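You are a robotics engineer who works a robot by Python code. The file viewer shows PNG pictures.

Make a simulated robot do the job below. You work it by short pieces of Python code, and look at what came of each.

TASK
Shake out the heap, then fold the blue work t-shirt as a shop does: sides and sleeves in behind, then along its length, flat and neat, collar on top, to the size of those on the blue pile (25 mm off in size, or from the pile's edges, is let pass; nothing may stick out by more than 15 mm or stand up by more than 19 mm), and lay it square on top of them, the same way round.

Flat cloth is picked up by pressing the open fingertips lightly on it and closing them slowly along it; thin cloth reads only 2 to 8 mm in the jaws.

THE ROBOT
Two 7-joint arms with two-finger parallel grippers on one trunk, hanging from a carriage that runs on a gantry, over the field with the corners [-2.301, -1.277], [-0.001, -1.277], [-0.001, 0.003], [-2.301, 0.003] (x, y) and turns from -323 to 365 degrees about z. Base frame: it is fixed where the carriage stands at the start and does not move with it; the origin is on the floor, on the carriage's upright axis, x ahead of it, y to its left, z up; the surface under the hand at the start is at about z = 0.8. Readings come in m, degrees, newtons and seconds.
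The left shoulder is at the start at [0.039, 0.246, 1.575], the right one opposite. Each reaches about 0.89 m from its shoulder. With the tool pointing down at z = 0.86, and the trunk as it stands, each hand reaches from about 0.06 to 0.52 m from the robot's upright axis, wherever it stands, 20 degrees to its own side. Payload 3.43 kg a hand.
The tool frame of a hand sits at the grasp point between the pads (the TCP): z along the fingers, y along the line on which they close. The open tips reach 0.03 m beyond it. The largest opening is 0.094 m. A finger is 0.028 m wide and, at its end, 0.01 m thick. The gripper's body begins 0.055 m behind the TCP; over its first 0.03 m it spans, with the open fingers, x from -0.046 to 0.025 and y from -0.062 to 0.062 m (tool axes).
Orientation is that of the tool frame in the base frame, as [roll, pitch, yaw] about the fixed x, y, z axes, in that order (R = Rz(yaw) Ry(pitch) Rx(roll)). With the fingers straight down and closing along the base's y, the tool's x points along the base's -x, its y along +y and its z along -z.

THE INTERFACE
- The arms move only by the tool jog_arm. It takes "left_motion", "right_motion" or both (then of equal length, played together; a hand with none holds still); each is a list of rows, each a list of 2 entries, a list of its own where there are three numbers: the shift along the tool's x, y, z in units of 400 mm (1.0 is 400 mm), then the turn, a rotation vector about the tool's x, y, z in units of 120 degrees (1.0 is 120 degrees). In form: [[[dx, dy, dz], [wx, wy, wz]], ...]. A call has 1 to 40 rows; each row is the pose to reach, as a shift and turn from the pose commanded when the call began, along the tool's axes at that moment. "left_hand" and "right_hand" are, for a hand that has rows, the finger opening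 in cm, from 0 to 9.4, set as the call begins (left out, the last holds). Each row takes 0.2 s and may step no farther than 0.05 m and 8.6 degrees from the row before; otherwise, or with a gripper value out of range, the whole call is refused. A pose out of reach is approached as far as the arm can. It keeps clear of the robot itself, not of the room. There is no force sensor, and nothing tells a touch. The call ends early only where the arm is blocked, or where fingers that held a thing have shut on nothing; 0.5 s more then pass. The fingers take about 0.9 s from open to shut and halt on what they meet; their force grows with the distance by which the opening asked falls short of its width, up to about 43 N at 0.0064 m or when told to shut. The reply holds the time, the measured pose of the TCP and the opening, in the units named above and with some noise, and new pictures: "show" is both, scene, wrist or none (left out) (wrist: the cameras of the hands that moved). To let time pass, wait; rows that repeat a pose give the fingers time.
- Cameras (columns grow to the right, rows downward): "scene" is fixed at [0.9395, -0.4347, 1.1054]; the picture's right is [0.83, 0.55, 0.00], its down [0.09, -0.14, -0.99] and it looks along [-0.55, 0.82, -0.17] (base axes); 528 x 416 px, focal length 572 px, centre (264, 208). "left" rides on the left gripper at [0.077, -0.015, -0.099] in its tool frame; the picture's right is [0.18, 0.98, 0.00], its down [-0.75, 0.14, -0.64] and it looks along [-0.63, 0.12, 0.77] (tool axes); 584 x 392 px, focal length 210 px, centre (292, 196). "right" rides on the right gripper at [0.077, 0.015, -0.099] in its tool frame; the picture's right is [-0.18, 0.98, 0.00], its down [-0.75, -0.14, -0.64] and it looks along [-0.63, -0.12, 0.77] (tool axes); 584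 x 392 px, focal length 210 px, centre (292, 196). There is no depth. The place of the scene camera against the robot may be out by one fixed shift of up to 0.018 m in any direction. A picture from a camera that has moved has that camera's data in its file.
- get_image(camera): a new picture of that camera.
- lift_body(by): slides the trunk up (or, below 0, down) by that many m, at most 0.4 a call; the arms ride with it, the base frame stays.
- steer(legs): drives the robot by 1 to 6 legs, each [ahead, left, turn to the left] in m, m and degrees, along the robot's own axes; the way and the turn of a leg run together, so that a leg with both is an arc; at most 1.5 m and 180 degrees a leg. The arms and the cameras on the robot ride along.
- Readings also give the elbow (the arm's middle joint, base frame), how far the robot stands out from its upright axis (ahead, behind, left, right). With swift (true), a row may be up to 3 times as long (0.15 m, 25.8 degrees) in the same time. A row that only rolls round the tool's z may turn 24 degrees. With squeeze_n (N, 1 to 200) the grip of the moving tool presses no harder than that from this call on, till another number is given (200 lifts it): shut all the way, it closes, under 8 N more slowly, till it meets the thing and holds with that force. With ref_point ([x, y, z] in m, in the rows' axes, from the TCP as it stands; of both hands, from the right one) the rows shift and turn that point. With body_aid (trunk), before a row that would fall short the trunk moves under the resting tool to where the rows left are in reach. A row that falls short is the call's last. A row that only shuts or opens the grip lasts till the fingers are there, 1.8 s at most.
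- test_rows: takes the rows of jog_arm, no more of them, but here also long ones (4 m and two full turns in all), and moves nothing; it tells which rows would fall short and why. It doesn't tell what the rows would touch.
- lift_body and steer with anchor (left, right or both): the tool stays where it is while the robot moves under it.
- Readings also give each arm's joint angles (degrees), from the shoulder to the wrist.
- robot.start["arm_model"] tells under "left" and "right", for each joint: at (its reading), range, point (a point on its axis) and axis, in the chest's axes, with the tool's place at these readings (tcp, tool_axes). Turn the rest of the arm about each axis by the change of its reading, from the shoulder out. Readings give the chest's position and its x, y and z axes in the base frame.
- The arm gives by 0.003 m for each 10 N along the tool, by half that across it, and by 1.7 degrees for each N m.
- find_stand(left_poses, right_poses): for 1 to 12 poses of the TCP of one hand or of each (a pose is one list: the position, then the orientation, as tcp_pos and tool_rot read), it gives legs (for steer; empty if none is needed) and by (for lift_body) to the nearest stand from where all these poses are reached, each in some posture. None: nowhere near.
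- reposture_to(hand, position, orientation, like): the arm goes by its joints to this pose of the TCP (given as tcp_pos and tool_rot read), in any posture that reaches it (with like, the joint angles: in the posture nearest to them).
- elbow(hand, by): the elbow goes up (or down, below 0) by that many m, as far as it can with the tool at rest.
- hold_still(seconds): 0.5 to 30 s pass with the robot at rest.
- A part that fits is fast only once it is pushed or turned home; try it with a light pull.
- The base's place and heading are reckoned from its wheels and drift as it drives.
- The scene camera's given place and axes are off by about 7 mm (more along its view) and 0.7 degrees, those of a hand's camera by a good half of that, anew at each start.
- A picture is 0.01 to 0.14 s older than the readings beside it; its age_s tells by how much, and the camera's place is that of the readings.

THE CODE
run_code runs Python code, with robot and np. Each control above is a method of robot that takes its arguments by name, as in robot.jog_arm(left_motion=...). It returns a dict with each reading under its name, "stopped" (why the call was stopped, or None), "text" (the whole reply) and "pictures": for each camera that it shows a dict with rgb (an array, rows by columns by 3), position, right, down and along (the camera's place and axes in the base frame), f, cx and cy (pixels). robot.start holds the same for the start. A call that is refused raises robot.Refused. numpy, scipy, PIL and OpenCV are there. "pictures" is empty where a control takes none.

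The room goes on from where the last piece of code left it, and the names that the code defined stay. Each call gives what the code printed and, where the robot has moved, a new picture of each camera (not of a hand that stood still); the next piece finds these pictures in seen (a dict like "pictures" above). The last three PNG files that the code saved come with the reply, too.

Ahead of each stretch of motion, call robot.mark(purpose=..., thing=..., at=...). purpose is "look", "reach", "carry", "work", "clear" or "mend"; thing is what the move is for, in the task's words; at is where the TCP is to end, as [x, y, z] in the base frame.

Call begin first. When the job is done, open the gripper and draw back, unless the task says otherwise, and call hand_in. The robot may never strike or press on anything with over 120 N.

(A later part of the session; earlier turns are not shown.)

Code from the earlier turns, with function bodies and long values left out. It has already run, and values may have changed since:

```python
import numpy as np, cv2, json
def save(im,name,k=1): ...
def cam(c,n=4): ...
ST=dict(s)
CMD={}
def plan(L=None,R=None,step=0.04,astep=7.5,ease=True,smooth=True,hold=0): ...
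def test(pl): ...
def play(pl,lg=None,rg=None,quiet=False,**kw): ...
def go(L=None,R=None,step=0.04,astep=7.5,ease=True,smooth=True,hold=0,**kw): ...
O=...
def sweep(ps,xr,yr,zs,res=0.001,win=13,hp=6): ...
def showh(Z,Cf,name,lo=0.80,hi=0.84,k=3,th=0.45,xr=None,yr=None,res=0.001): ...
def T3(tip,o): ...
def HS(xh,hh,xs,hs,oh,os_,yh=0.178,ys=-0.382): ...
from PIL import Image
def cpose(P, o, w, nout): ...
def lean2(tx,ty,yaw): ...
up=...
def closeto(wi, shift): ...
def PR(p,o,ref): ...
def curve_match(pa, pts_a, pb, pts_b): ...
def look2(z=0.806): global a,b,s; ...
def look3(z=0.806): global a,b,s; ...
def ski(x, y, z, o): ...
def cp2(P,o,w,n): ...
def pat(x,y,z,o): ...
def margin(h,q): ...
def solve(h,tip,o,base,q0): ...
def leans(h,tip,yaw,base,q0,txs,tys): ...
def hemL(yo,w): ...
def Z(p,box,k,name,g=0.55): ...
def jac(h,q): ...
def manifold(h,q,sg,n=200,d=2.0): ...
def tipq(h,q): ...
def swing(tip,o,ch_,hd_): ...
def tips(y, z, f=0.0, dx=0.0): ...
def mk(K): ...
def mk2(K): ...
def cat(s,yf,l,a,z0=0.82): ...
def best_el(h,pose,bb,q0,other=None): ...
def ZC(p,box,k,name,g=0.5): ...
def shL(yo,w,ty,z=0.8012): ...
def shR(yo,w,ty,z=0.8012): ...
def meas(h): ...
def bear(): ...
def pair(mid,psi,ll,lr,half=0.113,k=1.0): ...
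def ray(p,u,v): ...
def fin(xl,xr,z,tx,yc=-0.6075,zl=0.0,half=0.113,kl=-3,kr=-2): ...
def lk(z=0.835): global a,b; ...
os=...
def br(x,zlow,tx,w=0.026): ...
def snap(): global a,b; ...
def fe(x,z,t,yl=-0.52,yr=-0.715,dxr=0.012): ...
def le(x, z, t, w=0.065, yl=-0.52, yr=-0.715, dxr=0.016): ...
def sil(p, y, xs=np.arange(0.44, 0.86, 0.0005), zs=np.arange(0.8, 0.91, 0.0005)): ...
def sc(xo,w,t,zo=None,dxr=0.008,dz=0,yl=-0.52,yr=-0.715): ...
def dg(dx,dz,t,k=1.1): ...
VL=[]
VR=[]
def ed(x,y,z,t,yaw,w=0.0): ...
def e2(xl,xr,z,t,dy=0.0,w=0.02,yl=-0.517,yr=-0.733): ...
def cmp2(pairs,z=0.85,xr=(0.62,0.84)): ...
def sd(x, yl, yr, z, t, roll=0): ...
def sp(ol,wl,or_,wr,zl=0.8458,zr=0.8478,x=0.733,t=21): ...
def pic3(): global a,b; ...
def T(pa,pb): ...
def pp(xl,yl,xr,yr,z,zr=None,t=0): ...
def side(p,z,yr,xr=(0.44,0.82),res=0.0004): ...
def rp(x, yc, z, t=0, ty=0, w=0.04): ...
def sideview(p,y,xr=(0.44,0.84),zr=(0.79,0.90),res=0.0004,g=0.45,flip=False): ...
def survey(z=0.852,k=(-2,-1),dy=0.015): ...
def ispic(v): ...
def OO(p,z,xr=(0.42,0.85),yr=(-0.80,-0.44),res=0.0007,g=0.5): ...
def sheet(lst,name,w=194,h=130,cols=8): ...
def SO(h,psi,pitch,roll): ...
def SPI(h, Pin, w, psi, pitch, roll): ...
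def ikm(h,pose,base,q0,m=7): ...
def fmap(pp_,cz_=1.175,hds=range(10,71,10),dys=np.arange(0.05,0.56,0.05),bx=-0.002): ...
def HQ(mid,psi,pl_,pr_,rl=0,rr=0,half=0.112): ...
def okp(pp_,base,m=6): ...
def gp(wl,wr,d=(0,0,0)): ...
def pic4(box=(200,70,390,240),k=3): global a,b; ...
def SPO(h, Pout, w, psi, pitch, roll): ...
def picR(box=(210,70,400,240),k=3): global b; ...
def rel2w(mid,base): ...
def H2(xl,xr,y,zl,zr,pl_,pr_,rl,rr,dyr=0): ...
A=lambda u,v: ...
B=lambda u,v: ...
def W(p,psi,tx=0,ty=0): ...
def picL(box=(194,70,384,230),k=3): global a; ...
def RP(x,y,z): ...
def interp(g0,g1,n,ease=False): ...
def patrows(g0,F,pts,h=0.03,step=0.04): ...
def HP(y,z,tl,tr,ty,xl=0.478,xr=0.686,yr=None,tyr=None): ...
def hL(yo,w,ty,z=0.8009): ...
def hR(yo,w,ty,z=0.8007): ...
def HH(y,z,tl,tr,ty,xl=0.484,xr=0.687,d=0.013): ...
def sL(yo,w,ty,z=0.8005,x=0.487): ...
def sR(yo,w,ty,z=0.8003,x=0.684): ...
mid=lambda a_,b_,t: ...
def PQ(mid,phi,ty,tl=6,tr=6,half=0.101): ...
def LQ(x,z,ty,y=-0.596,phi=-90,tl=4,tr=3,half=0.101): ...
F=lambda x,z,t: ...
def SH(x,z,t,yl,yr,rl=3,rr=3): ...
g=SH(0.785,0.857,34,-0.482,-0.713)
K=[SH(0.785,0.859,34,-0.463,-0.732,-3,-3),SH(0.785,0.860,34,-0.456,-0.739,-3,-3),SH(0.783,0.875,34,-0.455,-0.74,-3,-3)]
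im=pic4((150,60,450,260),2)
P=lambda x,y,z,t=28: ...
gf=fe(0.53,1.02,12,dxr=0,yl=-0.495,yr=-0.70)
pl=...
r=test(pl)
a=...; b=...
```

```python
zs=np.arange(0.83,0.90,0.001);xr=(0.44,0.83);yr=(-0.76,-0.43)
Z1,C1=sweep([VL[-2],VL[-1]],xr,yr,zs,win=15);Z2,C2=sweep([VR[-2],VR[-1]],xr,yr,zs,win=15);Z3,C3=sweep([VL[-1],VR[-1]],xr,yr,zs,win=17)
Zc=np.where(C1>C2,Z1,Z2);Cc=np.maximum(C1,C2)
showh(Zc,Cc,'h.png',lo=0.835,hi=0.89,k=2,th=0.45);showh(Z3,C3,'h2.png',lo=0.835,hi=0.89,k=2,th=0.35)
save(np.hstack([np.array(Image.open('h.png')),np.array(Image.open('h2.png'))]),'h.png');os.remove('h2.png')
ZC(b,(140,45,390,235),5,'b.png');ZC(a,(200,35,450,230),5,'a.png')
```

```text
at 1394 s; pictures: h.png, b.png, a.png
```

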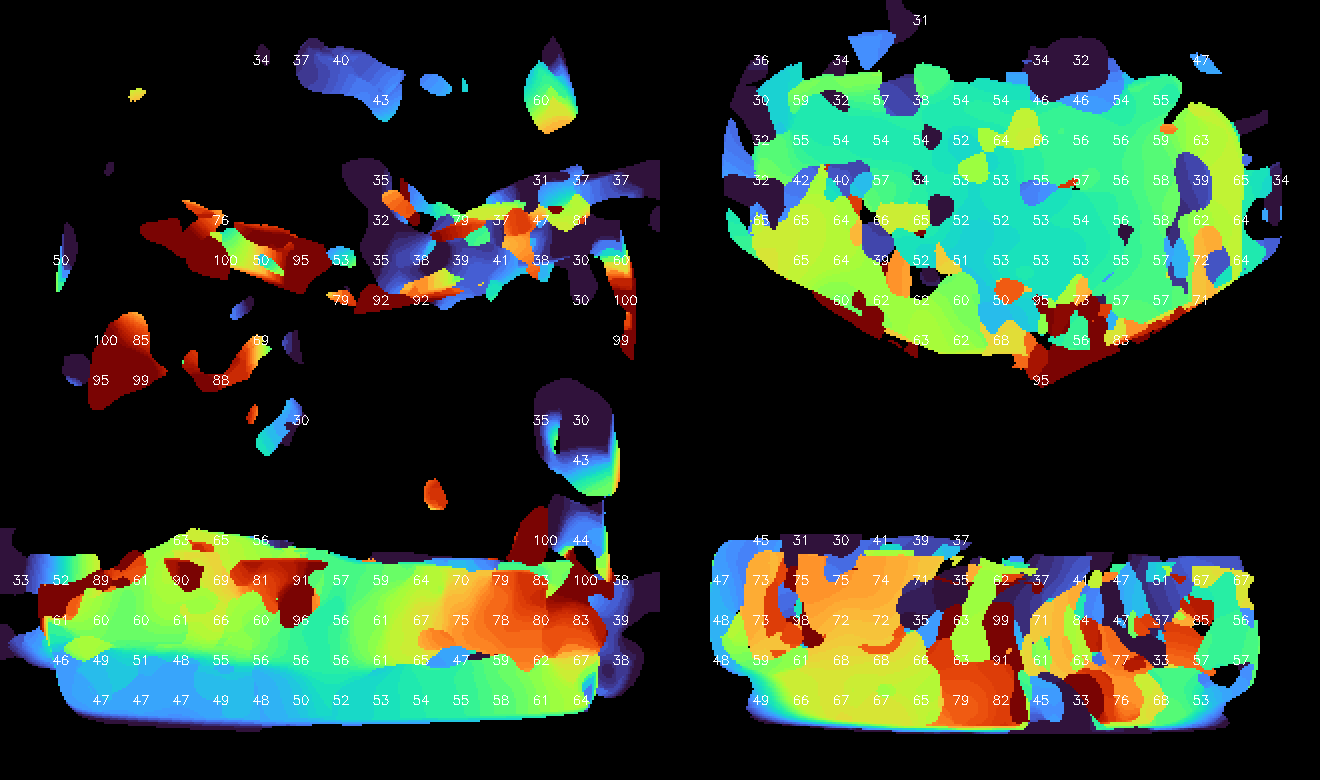

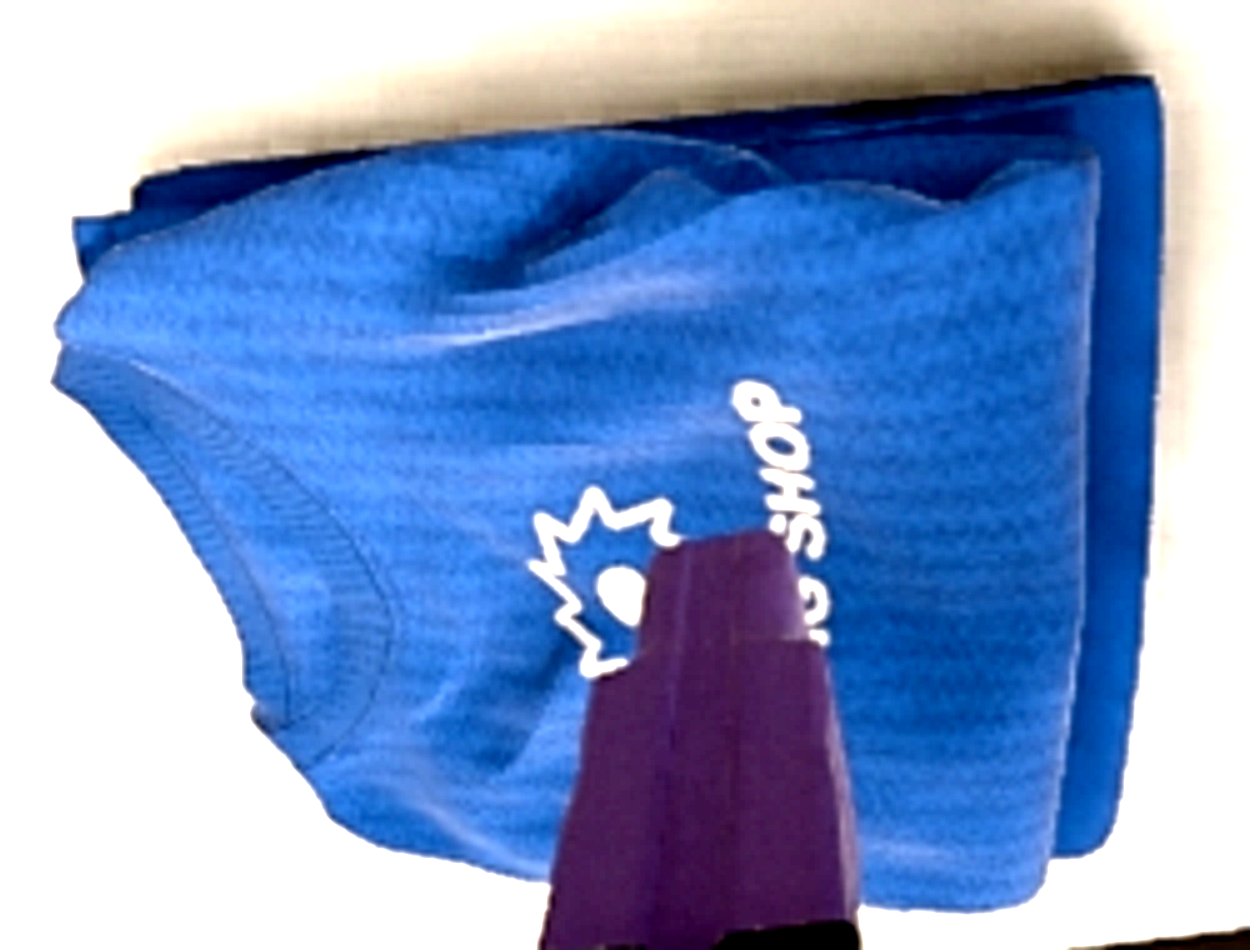

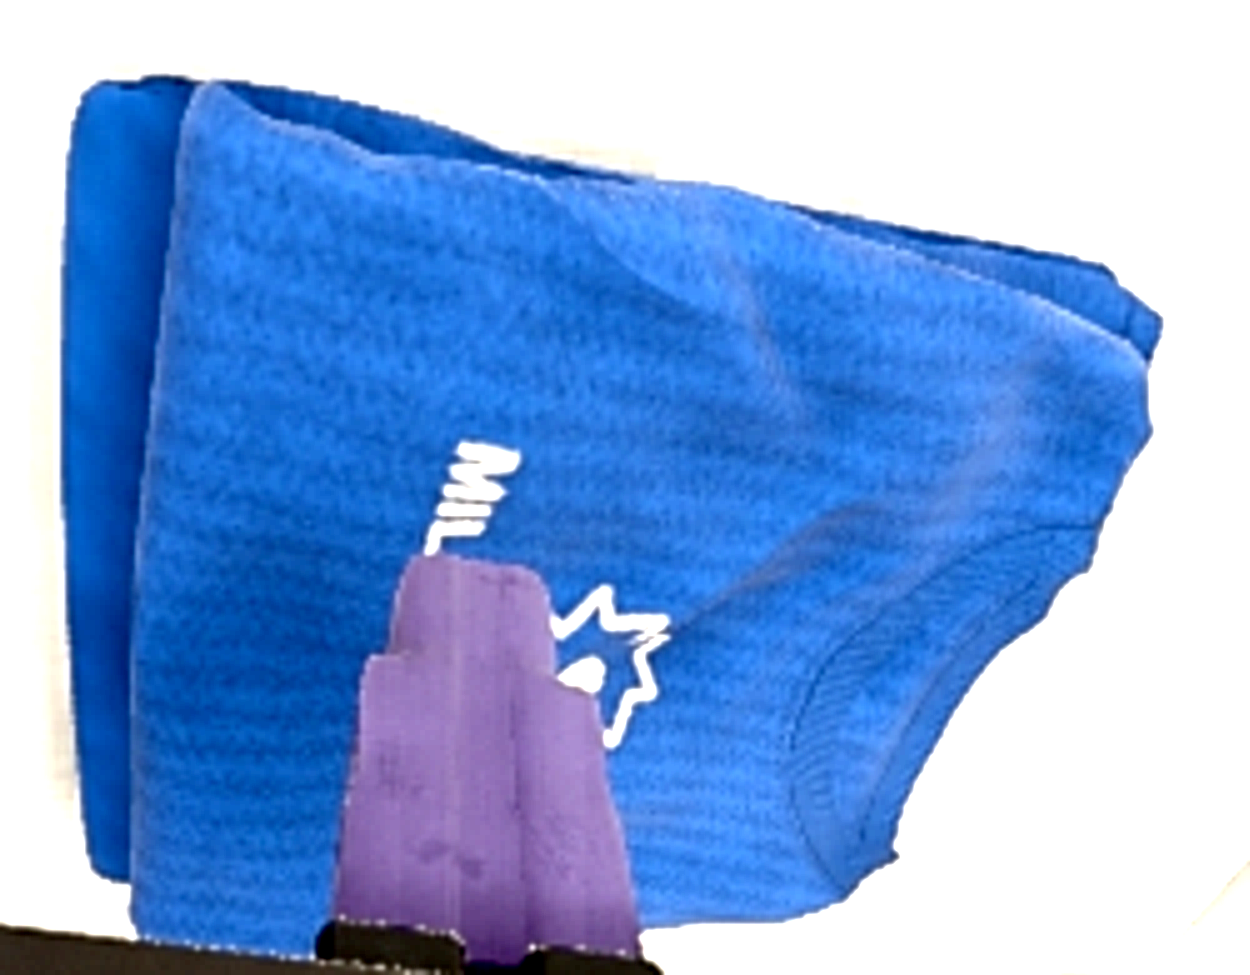

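```python
QL0=np.array(ST['left_joint angles']);QR0=np.array(ST['right_joint angles'])
base=(-0.0077,-0.5984,0,1.183)
def PP(x,yl,yr,z,t=0,xr=None,zr=None): return W((x,yl,z),90,t,0),W((x if xr is None else xr,yr,z if zr is None else zr),-90,t,0)
for x in (0.5,0.55,0.6,0.63,0.66,0.69,0.72,0.75):
    print(x,[(t,okp(PP(x,-0.49,-0.70,0.85,t),base,4),okp(PP(x,-0.53,-0.665,0.85,t),base,4)) for t in (0,5,10,16,24)])
```

```text
0.5 [(0, '10', '2'), (5, '10', '2'), (10, '10', '2'), (16, '10', '2'), (24, '10', '2')]
0.55 [(0, '9', '2'), (5, '10', '2'), (10, '10', '2'), (16, '10', '2'), (24, '10', '2')]
0.6 [(0, '7', '-0'), (5, '9', '1'), (10, '10', '2'), (16, '10', '2'), (24, '10', '2')]
0.63 [(0, '6', '-1'), (5, '8', '0'), (10, '9', '2'), (16, '10', '2'), (24, '10', '2')]
0.66 [(0, '4', 'lr'), (5, '6', '-1'), (10, '8', '0'), (16, '10', '2'), (24, '10', '2')]
0.69 [(0, 'lr', 'lr'), (5, 'lr', 'lr'), (10, '7', '-1'), (16, '9', '1'), (24, '10', '2')]
0.72 [(0, 'lr', 'lr'), (5, 'lr', 'lr'), (10, 'lr', 'lr'), (16, '7', '-0'), (24, '10', '2')]
0.75 [(0, 'lr', 'lr'), (5, 'lr', 'lr'), (10, 'lr', 'lr'), (16, 'lr', 'lr'), (24, '9', 'r')]
at 1394 s; pictures: none, as the robot has not moved
```

```python
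robot.mark(purpose='work',thing='folded blue t-shirt, patted flat',at=[0.518,-0.49,0.881])
def press(x,yl,yr,z,t=0,xr=None,zr=None,top=0.895,w=None,ret=True):
    hi=PP(x,yl,yr,top,t,xr);lo=PP(x,yl,yr,z,t,xr,zr);m=PP(x,yl,yr,z+0.01,t,xr,None if zr is None else zr+0.01)
    pl=plan(L=[hi[0]],R=[hi[1]],step=0.04,ease=False)
    for i,h in enumerate(('left','right')):
        if CMD[h][0][2]<hi[i][0][2]-0.01:
            u=(np.array([CMD[h][0][0],CMD[h][0][1],hi[i][0][2]-0.005]),CMD[h][1]);pl[h]=[u]+pl[h]
    n=max(len(pl['left']),len(pl['right']))
    for i,h in enumerate(('left','right')): pl[h]=[pl[h][0]]*(n-len(pl[h]))+pl[h]+[m[i],lo[i]]
    r=test(pl)
    if 'every row' not in r['text']: return
    play(pl,quiet=True,**({} if w is None else dict(lg=w,rg=w,squeeze_n=20)))
    print(x,[(np.array(ST[h+'_tcp_pos'])-CMD[h][0]).round(4)*1000 for h in('left','right')])
press(0.518,-0.49,-0.697,0.850,xr=0.512,w=3.0)
snap();save(pic4((150,40,450,240),2),'c.png')
```

```text
6 rows: every row is in reach
0.518 [array([0.3, 0.2, 0.6]), array([-0.1, -0.1,  0.9])]
at 1396 s; pictures: scene, right, left, c.png
```

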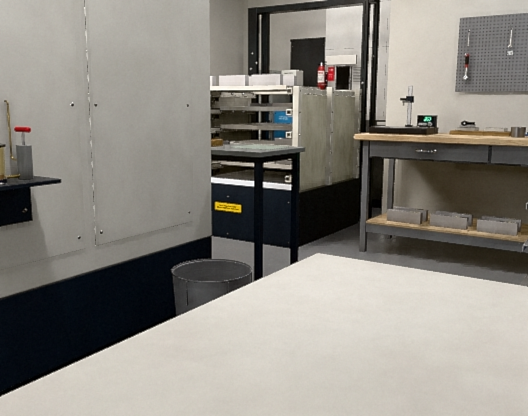

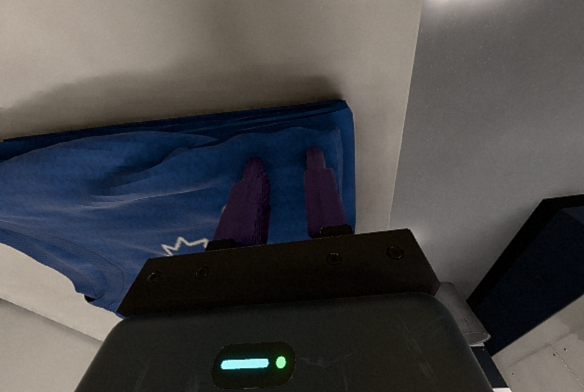

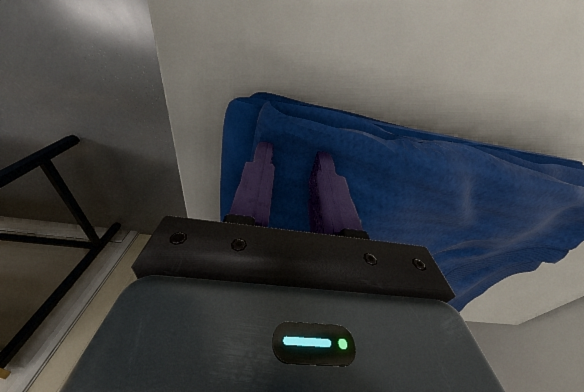

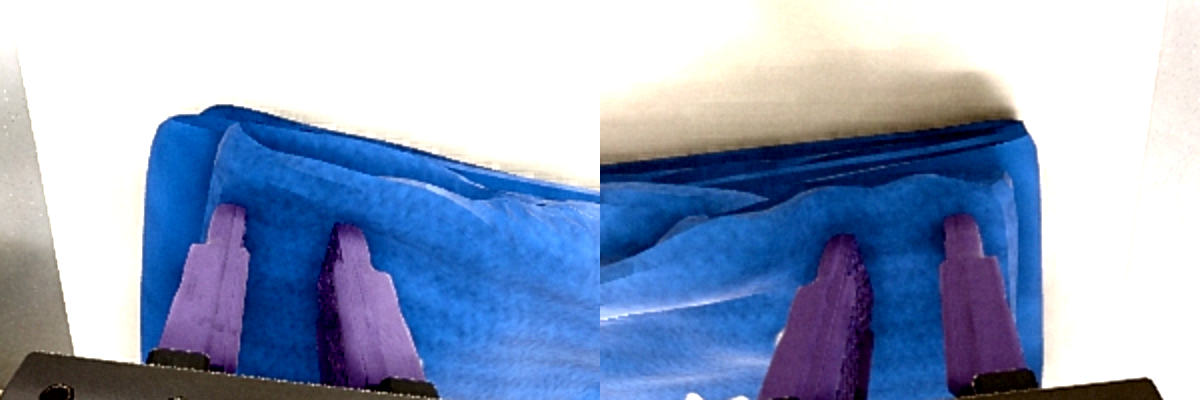

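```python
lo=PP(0.518,-0.49,-0.697,0.8475,0,0.512);play({'left':[lo[0]],'right':[lo[1]]},quiet=True)
press(0.585,-0.49,-0.699,0.8485,xr=0.578)
snap();im1=pic4((130,40,450,240),2)
press(0.648,-0.488,-0.699,0.849,t=2,xr=0.642)
snap();save(np.vstack([im1,pic4((130,40,450,240),2)]),'c.png')
O(b,'a.png',xr=(0.44,0.84),yr=(-0.78,-0.62),res=0.0005,z=0.852)
O(a,'b.png',xr=(0.44,0.84),yr=(-0.58,-0.42),res=0.0005,z=0.852)
save(np.hstack([np.array(Image.open('b.png')),np.array(Image.open('a.png'))]),'a.png');os.remove('b.png')
```

```text
6 rows: every row is in reach
0.585 [array([-0.3,  0.6,  2. ]), array([0. , 0.6, 1.8])]
5 rows: every row is in reach
0.648 [array([-0.9,  0.2,  0.8]), array([ 0.2, -0.6,  0.6])]
at 1400 s; pictures: scene, right, left, c.png, a.png
```

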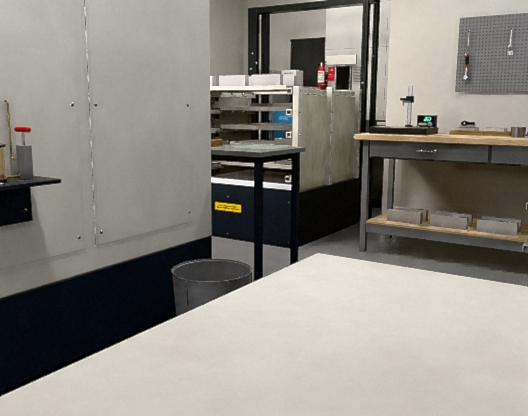

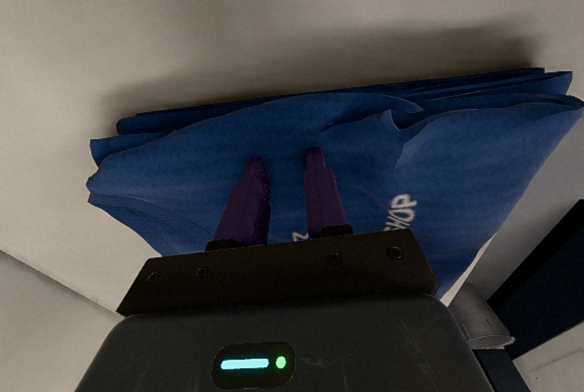

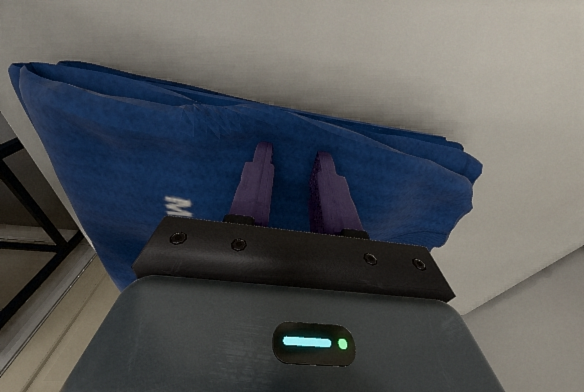

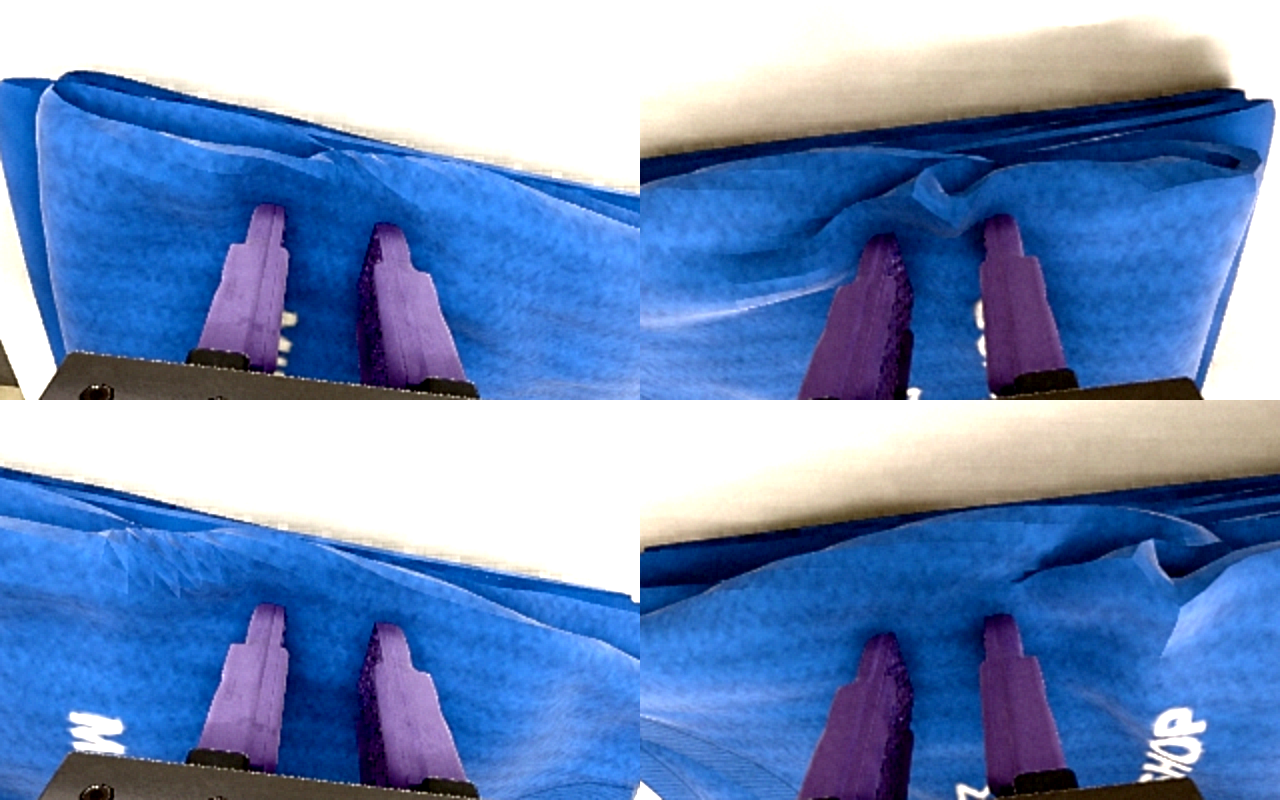

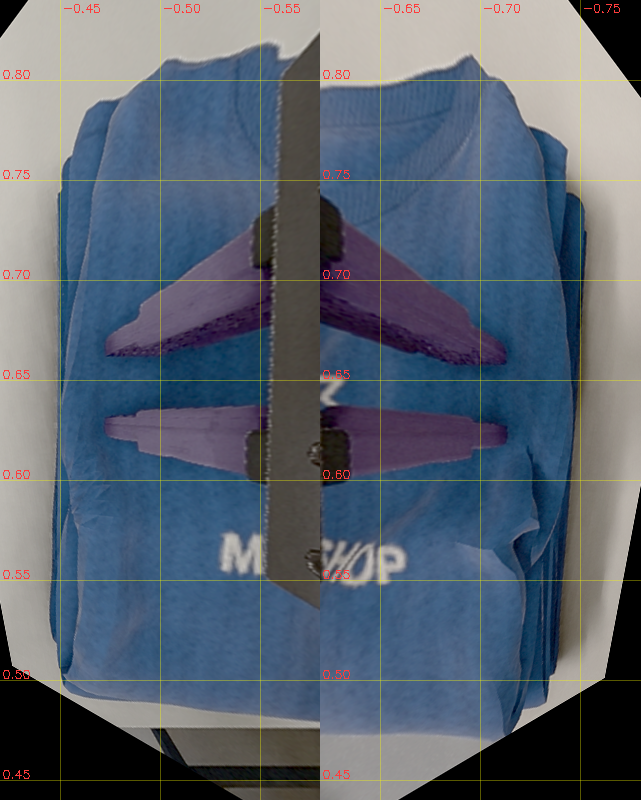

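```python
robot.mark(purpose='clear',thing='folded blue t-shirt',at=[0.66,-0.485,1.01])
g=PP(0.67,-0.485,-0.705,0.985,14)
pl=plan(L=[up(CMD['left'],(0,0,0.04)),g[0]],R=[up(CMD['right'],(0,0,0.04)),g[1]],step=0.035)
r=test(pl)
if 'every row' in r['text']:
    play(pl,lg=0,rg=3.0);a=cam('left',8);b=cam('right',8);VL.append(a);VR.append(b)
    O(b,'a.png',xr=(0.44,0.84),yr=(-0.78,-0.42),res=0.0005,z=0.855)
    O(a,'b.png',xr=(0.44,0.84),yr=(-0.78,-0.42),res=0.0005,z=0.855)
    print(a['position'],b['position'])
    ZC(b,(200,20,584,240),3,'c.png')
```

```text
5 rows: every row is in reach
left [0.6619, -0.4851, 1.0127] err [-0.8 -0.1 -1.4] 0.2 grip 0.0 q [112.2, 7.9, -121.1, 59.2, -67.8, 22.1, 53.4] elb [0.35, -0.333, 1.296]
right [0.6623, -0.7051, 1.0144] err [-0.4 -0.1  0.3] 0.2 grip 0.0299 q [112.7, 6.1, -122.4, 58.3, -67.0, 23.5, 54.5] elb [0.349, -0.856, 1.298]
chest [-0.0107, -0.5992, 1.1828] base [-0.0077, -0.5984, -0.0] t 1401.4
[ 0.624 -0.406  1.107] [ 0.622 -0.784  1.106]
at 1401 s; pictures: scene, right, left, a.png, b.png, c.png
```

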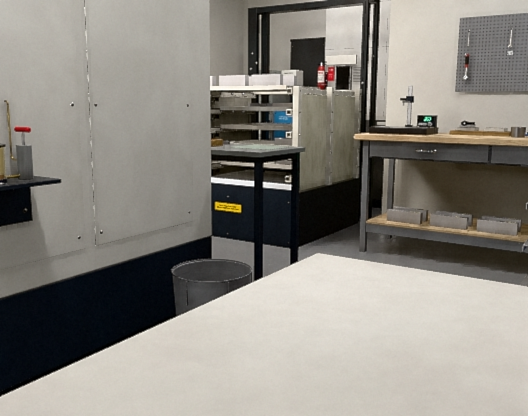

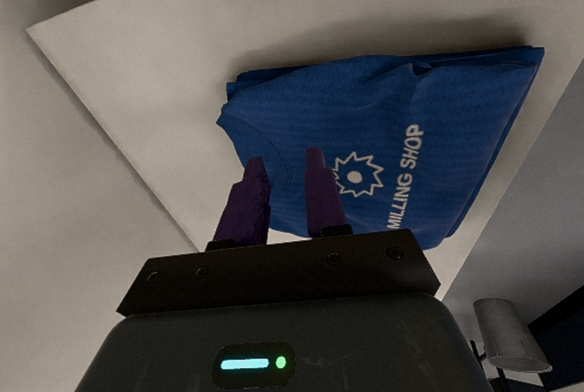

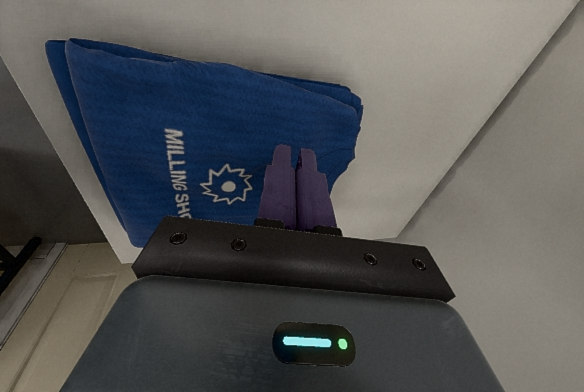

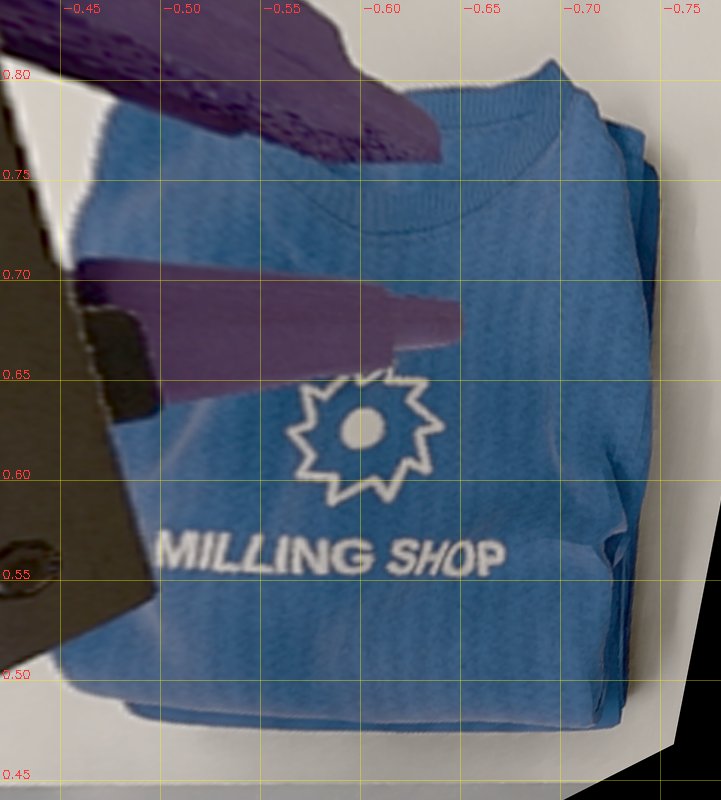

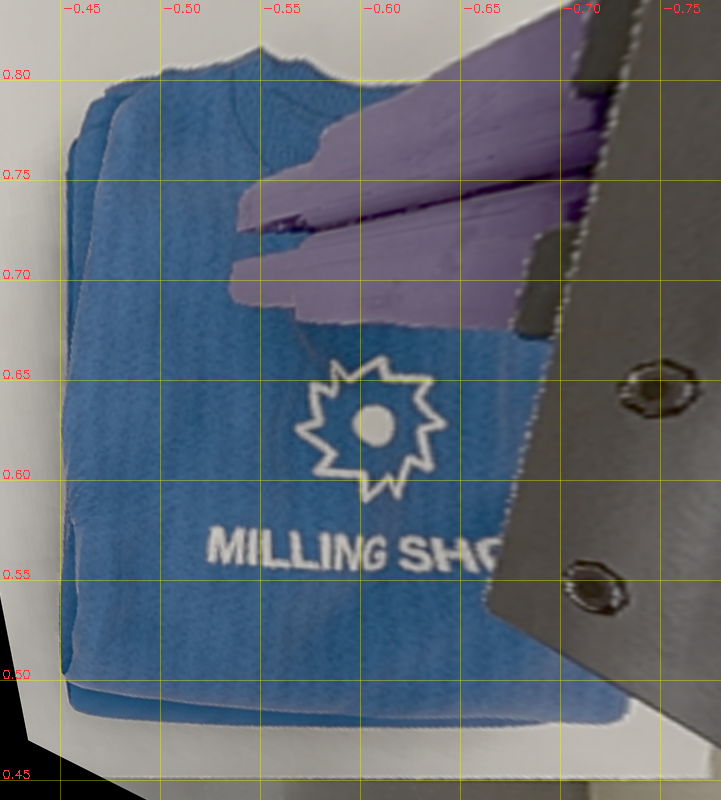

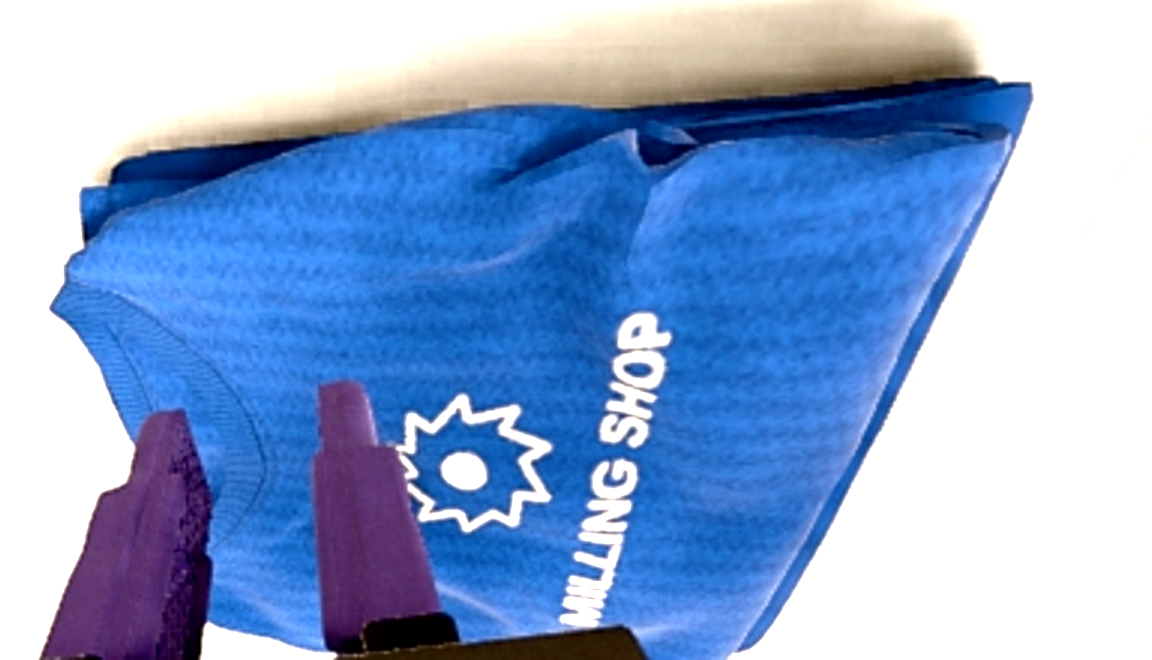

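```python
robot.mark(purpose='reach',thing='bulging right side of the blue t-shirt',at=[0.635,-0.738,0.88])
gr=SPO('right',(0.622,-0.754,0.8445),0.032,0,10,9)
pl=plan(R=[W((0.65,-0.73,0.93),-40,12,3),up(gr,(0,0,0.03))],step=0.03)
r=test(pl)
if 'every row' in r['text']:
    play(pl,rg=3.2,squeeze_n=15,quiet=True);im1=picR((190,70,420,240),3)
    go(R=[gr],step=0.012);bear();save(np.hstack([im1,picR((190,70,420,240),3)]),'c.png')
```

```text
14 rows: every row is in reach
left [0.662, -0.4847, 1.0129] err [-0.7  0.3 -1.2] 0.1 grip 0.0 q [112.2, 8.1, -121.0, 59.5, -67.7, 21.8, 53.5] elb [0.35, -0.332, 1.296]
right [0.63, -0.7428, 0.8787] err [-0.2  0.1  0.1] 0.2 grip 0.033 q [102.6, 19.0, -124.6, 71.1, -50.7, 17.7, -32.9] elb [0.353, -0.932, 1.237]
chest [-0.0107, -0.599, 1.1831] base [-0.0077, -0.5984, -0.0] t 1405.8
left rot err [0.1 0.  0. ] tips [array([ 0.669, -0.485,  0.984]), array([ 0.669, -0.485,  0.984])]
right rot err [ 0.   0.1 -0.2] tips [array([ 0.635, -0.722,  0.852]), array([ 0.635, -0.754,  0.847])]
at 1406 s; pictures: scene, right, c.png
```

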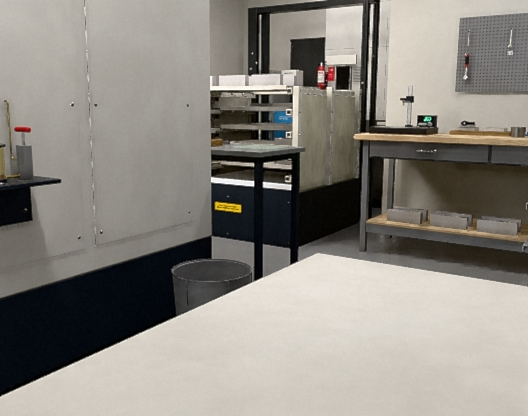

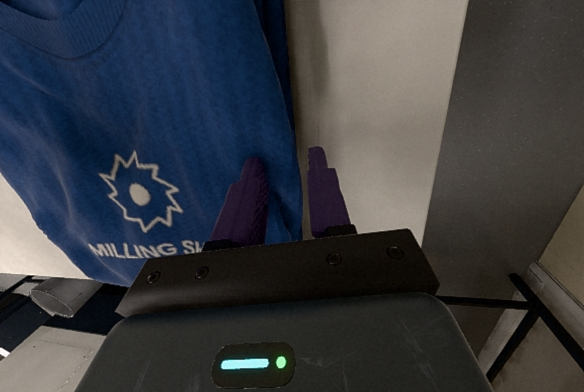

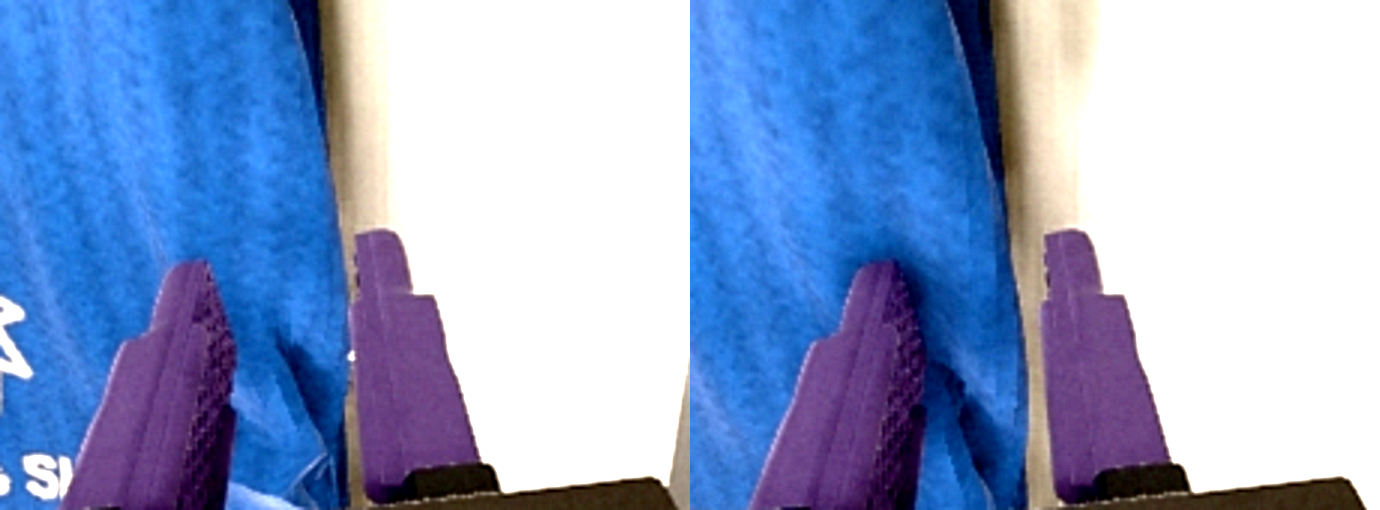

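```python
robot.mark(purpose='work',thing='bulging right side of the blue t-shirt, tucked in',at=[0.63,-0.72,0.882])
g1=SPO('right',(0.622,-0.742,0.8435),0.018,0,10,15)
play({'right':[g1]},rg=1.8,quiet=True);im1=picR((210,90,380,220),4)
g2=SPO('right',(0.622,-0.733,0.846),0.005,0,10,15)
play({'right':[g2]},rg=0,squeeze_n=15);bear();save(np.hstack([im1,picR((210,90,380,220),4)]),'c.png')
```

```text
left [0.6621, -0.4845, 1.0129] err [-0.6  0.5 -1.2] 0.1 grip 0.0 q [112.2, 8.1, -121.0, 59.5, -67.7, 21.8, 53.5] elb [0.35, -0.332, 1.296]
right [0.6304, -0.7381, 0.8777] err [-0.2  0.2  0.1] 0.2 grip 0.0088 q [101.1, 22.1, -122.6, 71.7, -47.1, 19.6, -34.7] elb [0.35, -0.949, 1.229]
chest [-0.0106, -0.5989, 1.1831] base [-0.0077, -0.5984, -0.0] t 1408.1
left rot err [0.1 0.  0. ] tips [array([ 0.669, -0.484,  0.984]), array([ 0.669, -0.484,  0.984])]
right rot err [-0.1   0.2   0.08] tips [array([ 0.635, -0.726,  0.85 ]), array([ 0.635, -0.735,  0.848])]
at 1409 s; pictures: scene, right, c.png
```

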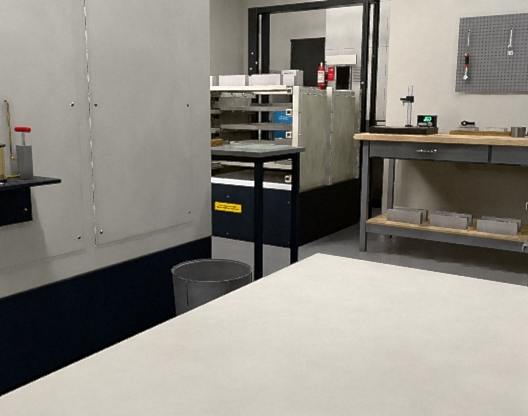

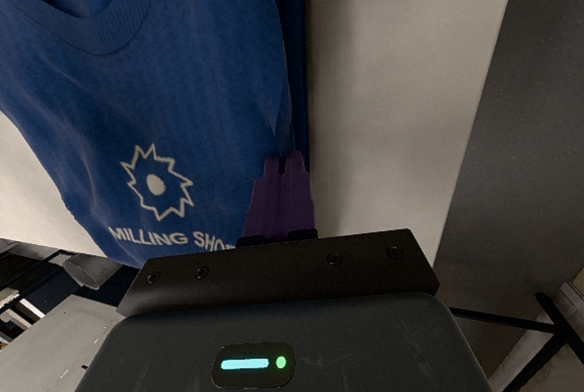

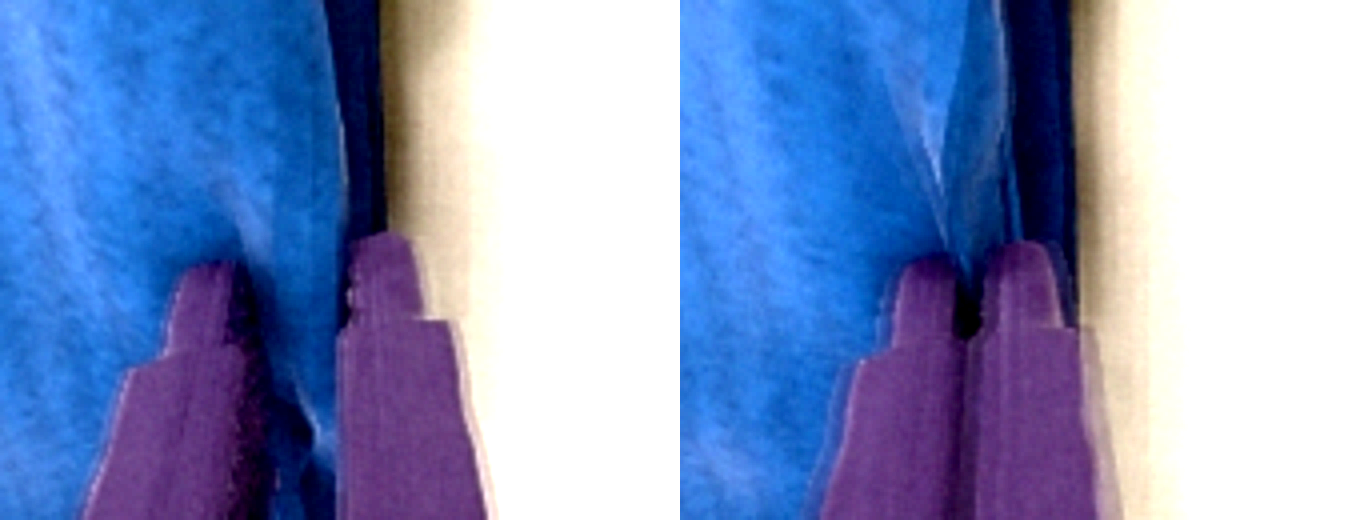

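```python
RS=lambda y,z,roll,x=0.635: T3(np.array([x,y,z]),SO('right',0,10,roll))
go(R=[RS(-0.727,0.860,12),RS(-0.716,0.861,6),RS(-0.711,0.855,2)],step=0.006)
a=cam('left',6);b=cam('right',6)
O(b,'a.png',xr=(0.46,0.76),yr=(-0.78,-0.55),res=0.0004,z=0.852);Z(b,(100,0,400,300),3,'b.png')
```

```text
left [0.662, -0.4848, 1.0128] err [-0.7  0.2 -1.3] 0.0 grip 0.0 q [112.2, 8.1, -121.0, 59.5, -67.7, 21.9, 53.5] elb [0.35, -0.332, 1.296]
right [0.6294, -0.7122, 0.8839] err [-0.4 -0.2 -0.6] 0.3 grip 0.0031 q [103.0, 10.6, -125.3, 66.8, -56.8, 17.1, -29.8] elb [0.362, -0.883, 1.242]
chest [-0.0107, -0.5992, 1.1831] base [-0.0077, -0.5984, -0.0] t 1411.2
at 1411 s; pictures: scene, right, a.png, b.png
```

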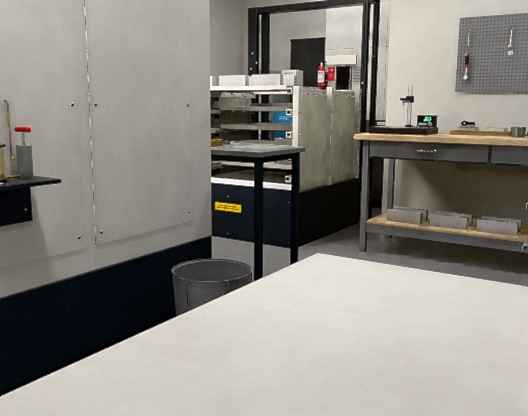

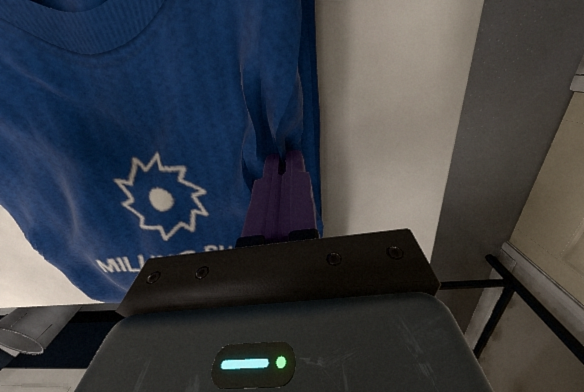

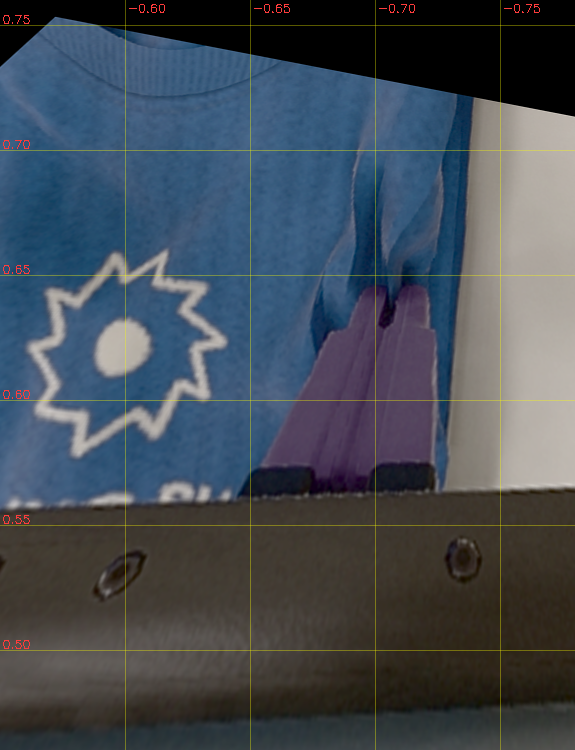

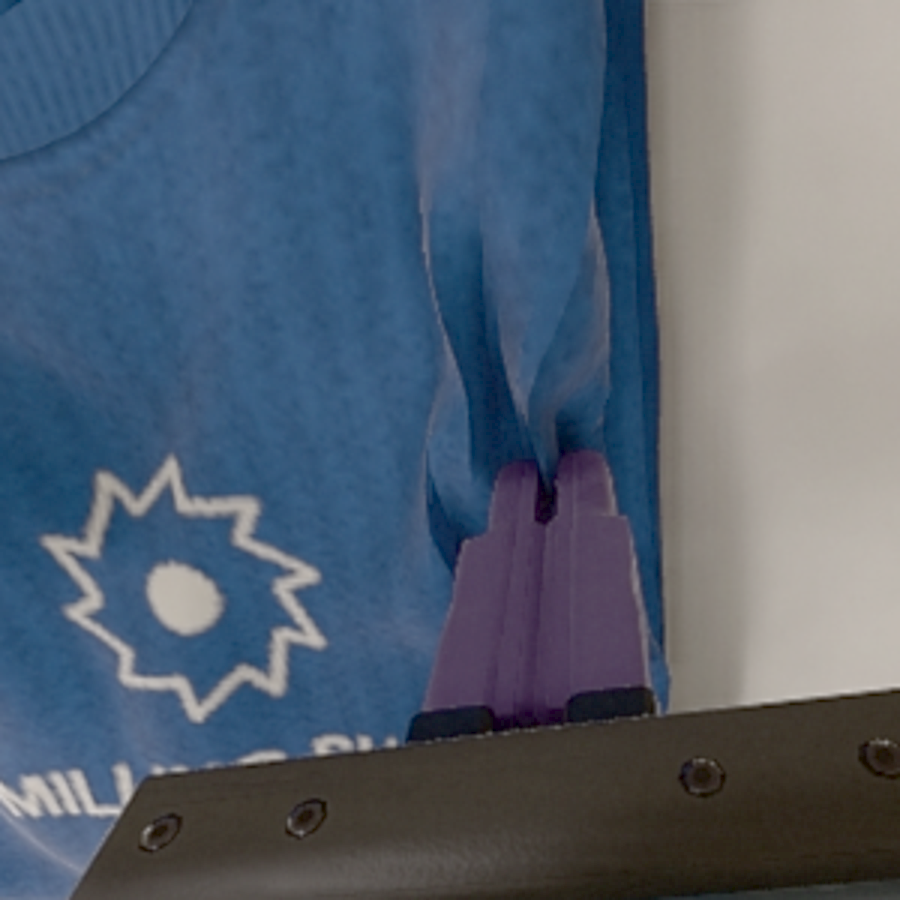

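```python
robot.mark(purpose='clear',thing='right side of the blue t-shirt',at=[0.63,-0.69,0.94])
play({'right':[RS(-0.713,0.854,2),RS(-0.713,0.854,2),RS(-0.712,0.858,2)]},rg=1.4,quiet=True)
go(R=[RS(-0.711,0.885,2),RS(-0.68,0.905,0)],step=0.02)
a=cam('left',6);b=cam('right',6)
O(b,'a.png',xr=(0.46,0.76),yr=(-0.78,-0.55),res=0.0004,z=0.855);ZC(b,(150,20,420,260),4,'b.png')
```

```text
left [0.662, -0.4847, 1.0128] err [-0.7  0.3 -1.3] 0.0 grip 0.0 q [112.2, 8.1, -121.0, 59.5, -67.7, 21.8, 53.5] elb [0.35, -0.332, 1.296]
right [0.6297, -0.6808, 0.9344] err [-0.1 -0.8 -0.1] 0.3 grip 0.0141 q [107.2, 5.7, -123.5, 64.5, -62.6, 20.0, -28.3] elb [0.358, -0.853, 1.267]
chest [-0.0107, -0.5991, 1.1831] base [-0.0077, -0.5984, -0.0] t 1414.3
at 1414 s; pictures: scene, right, a.png, b.png
```

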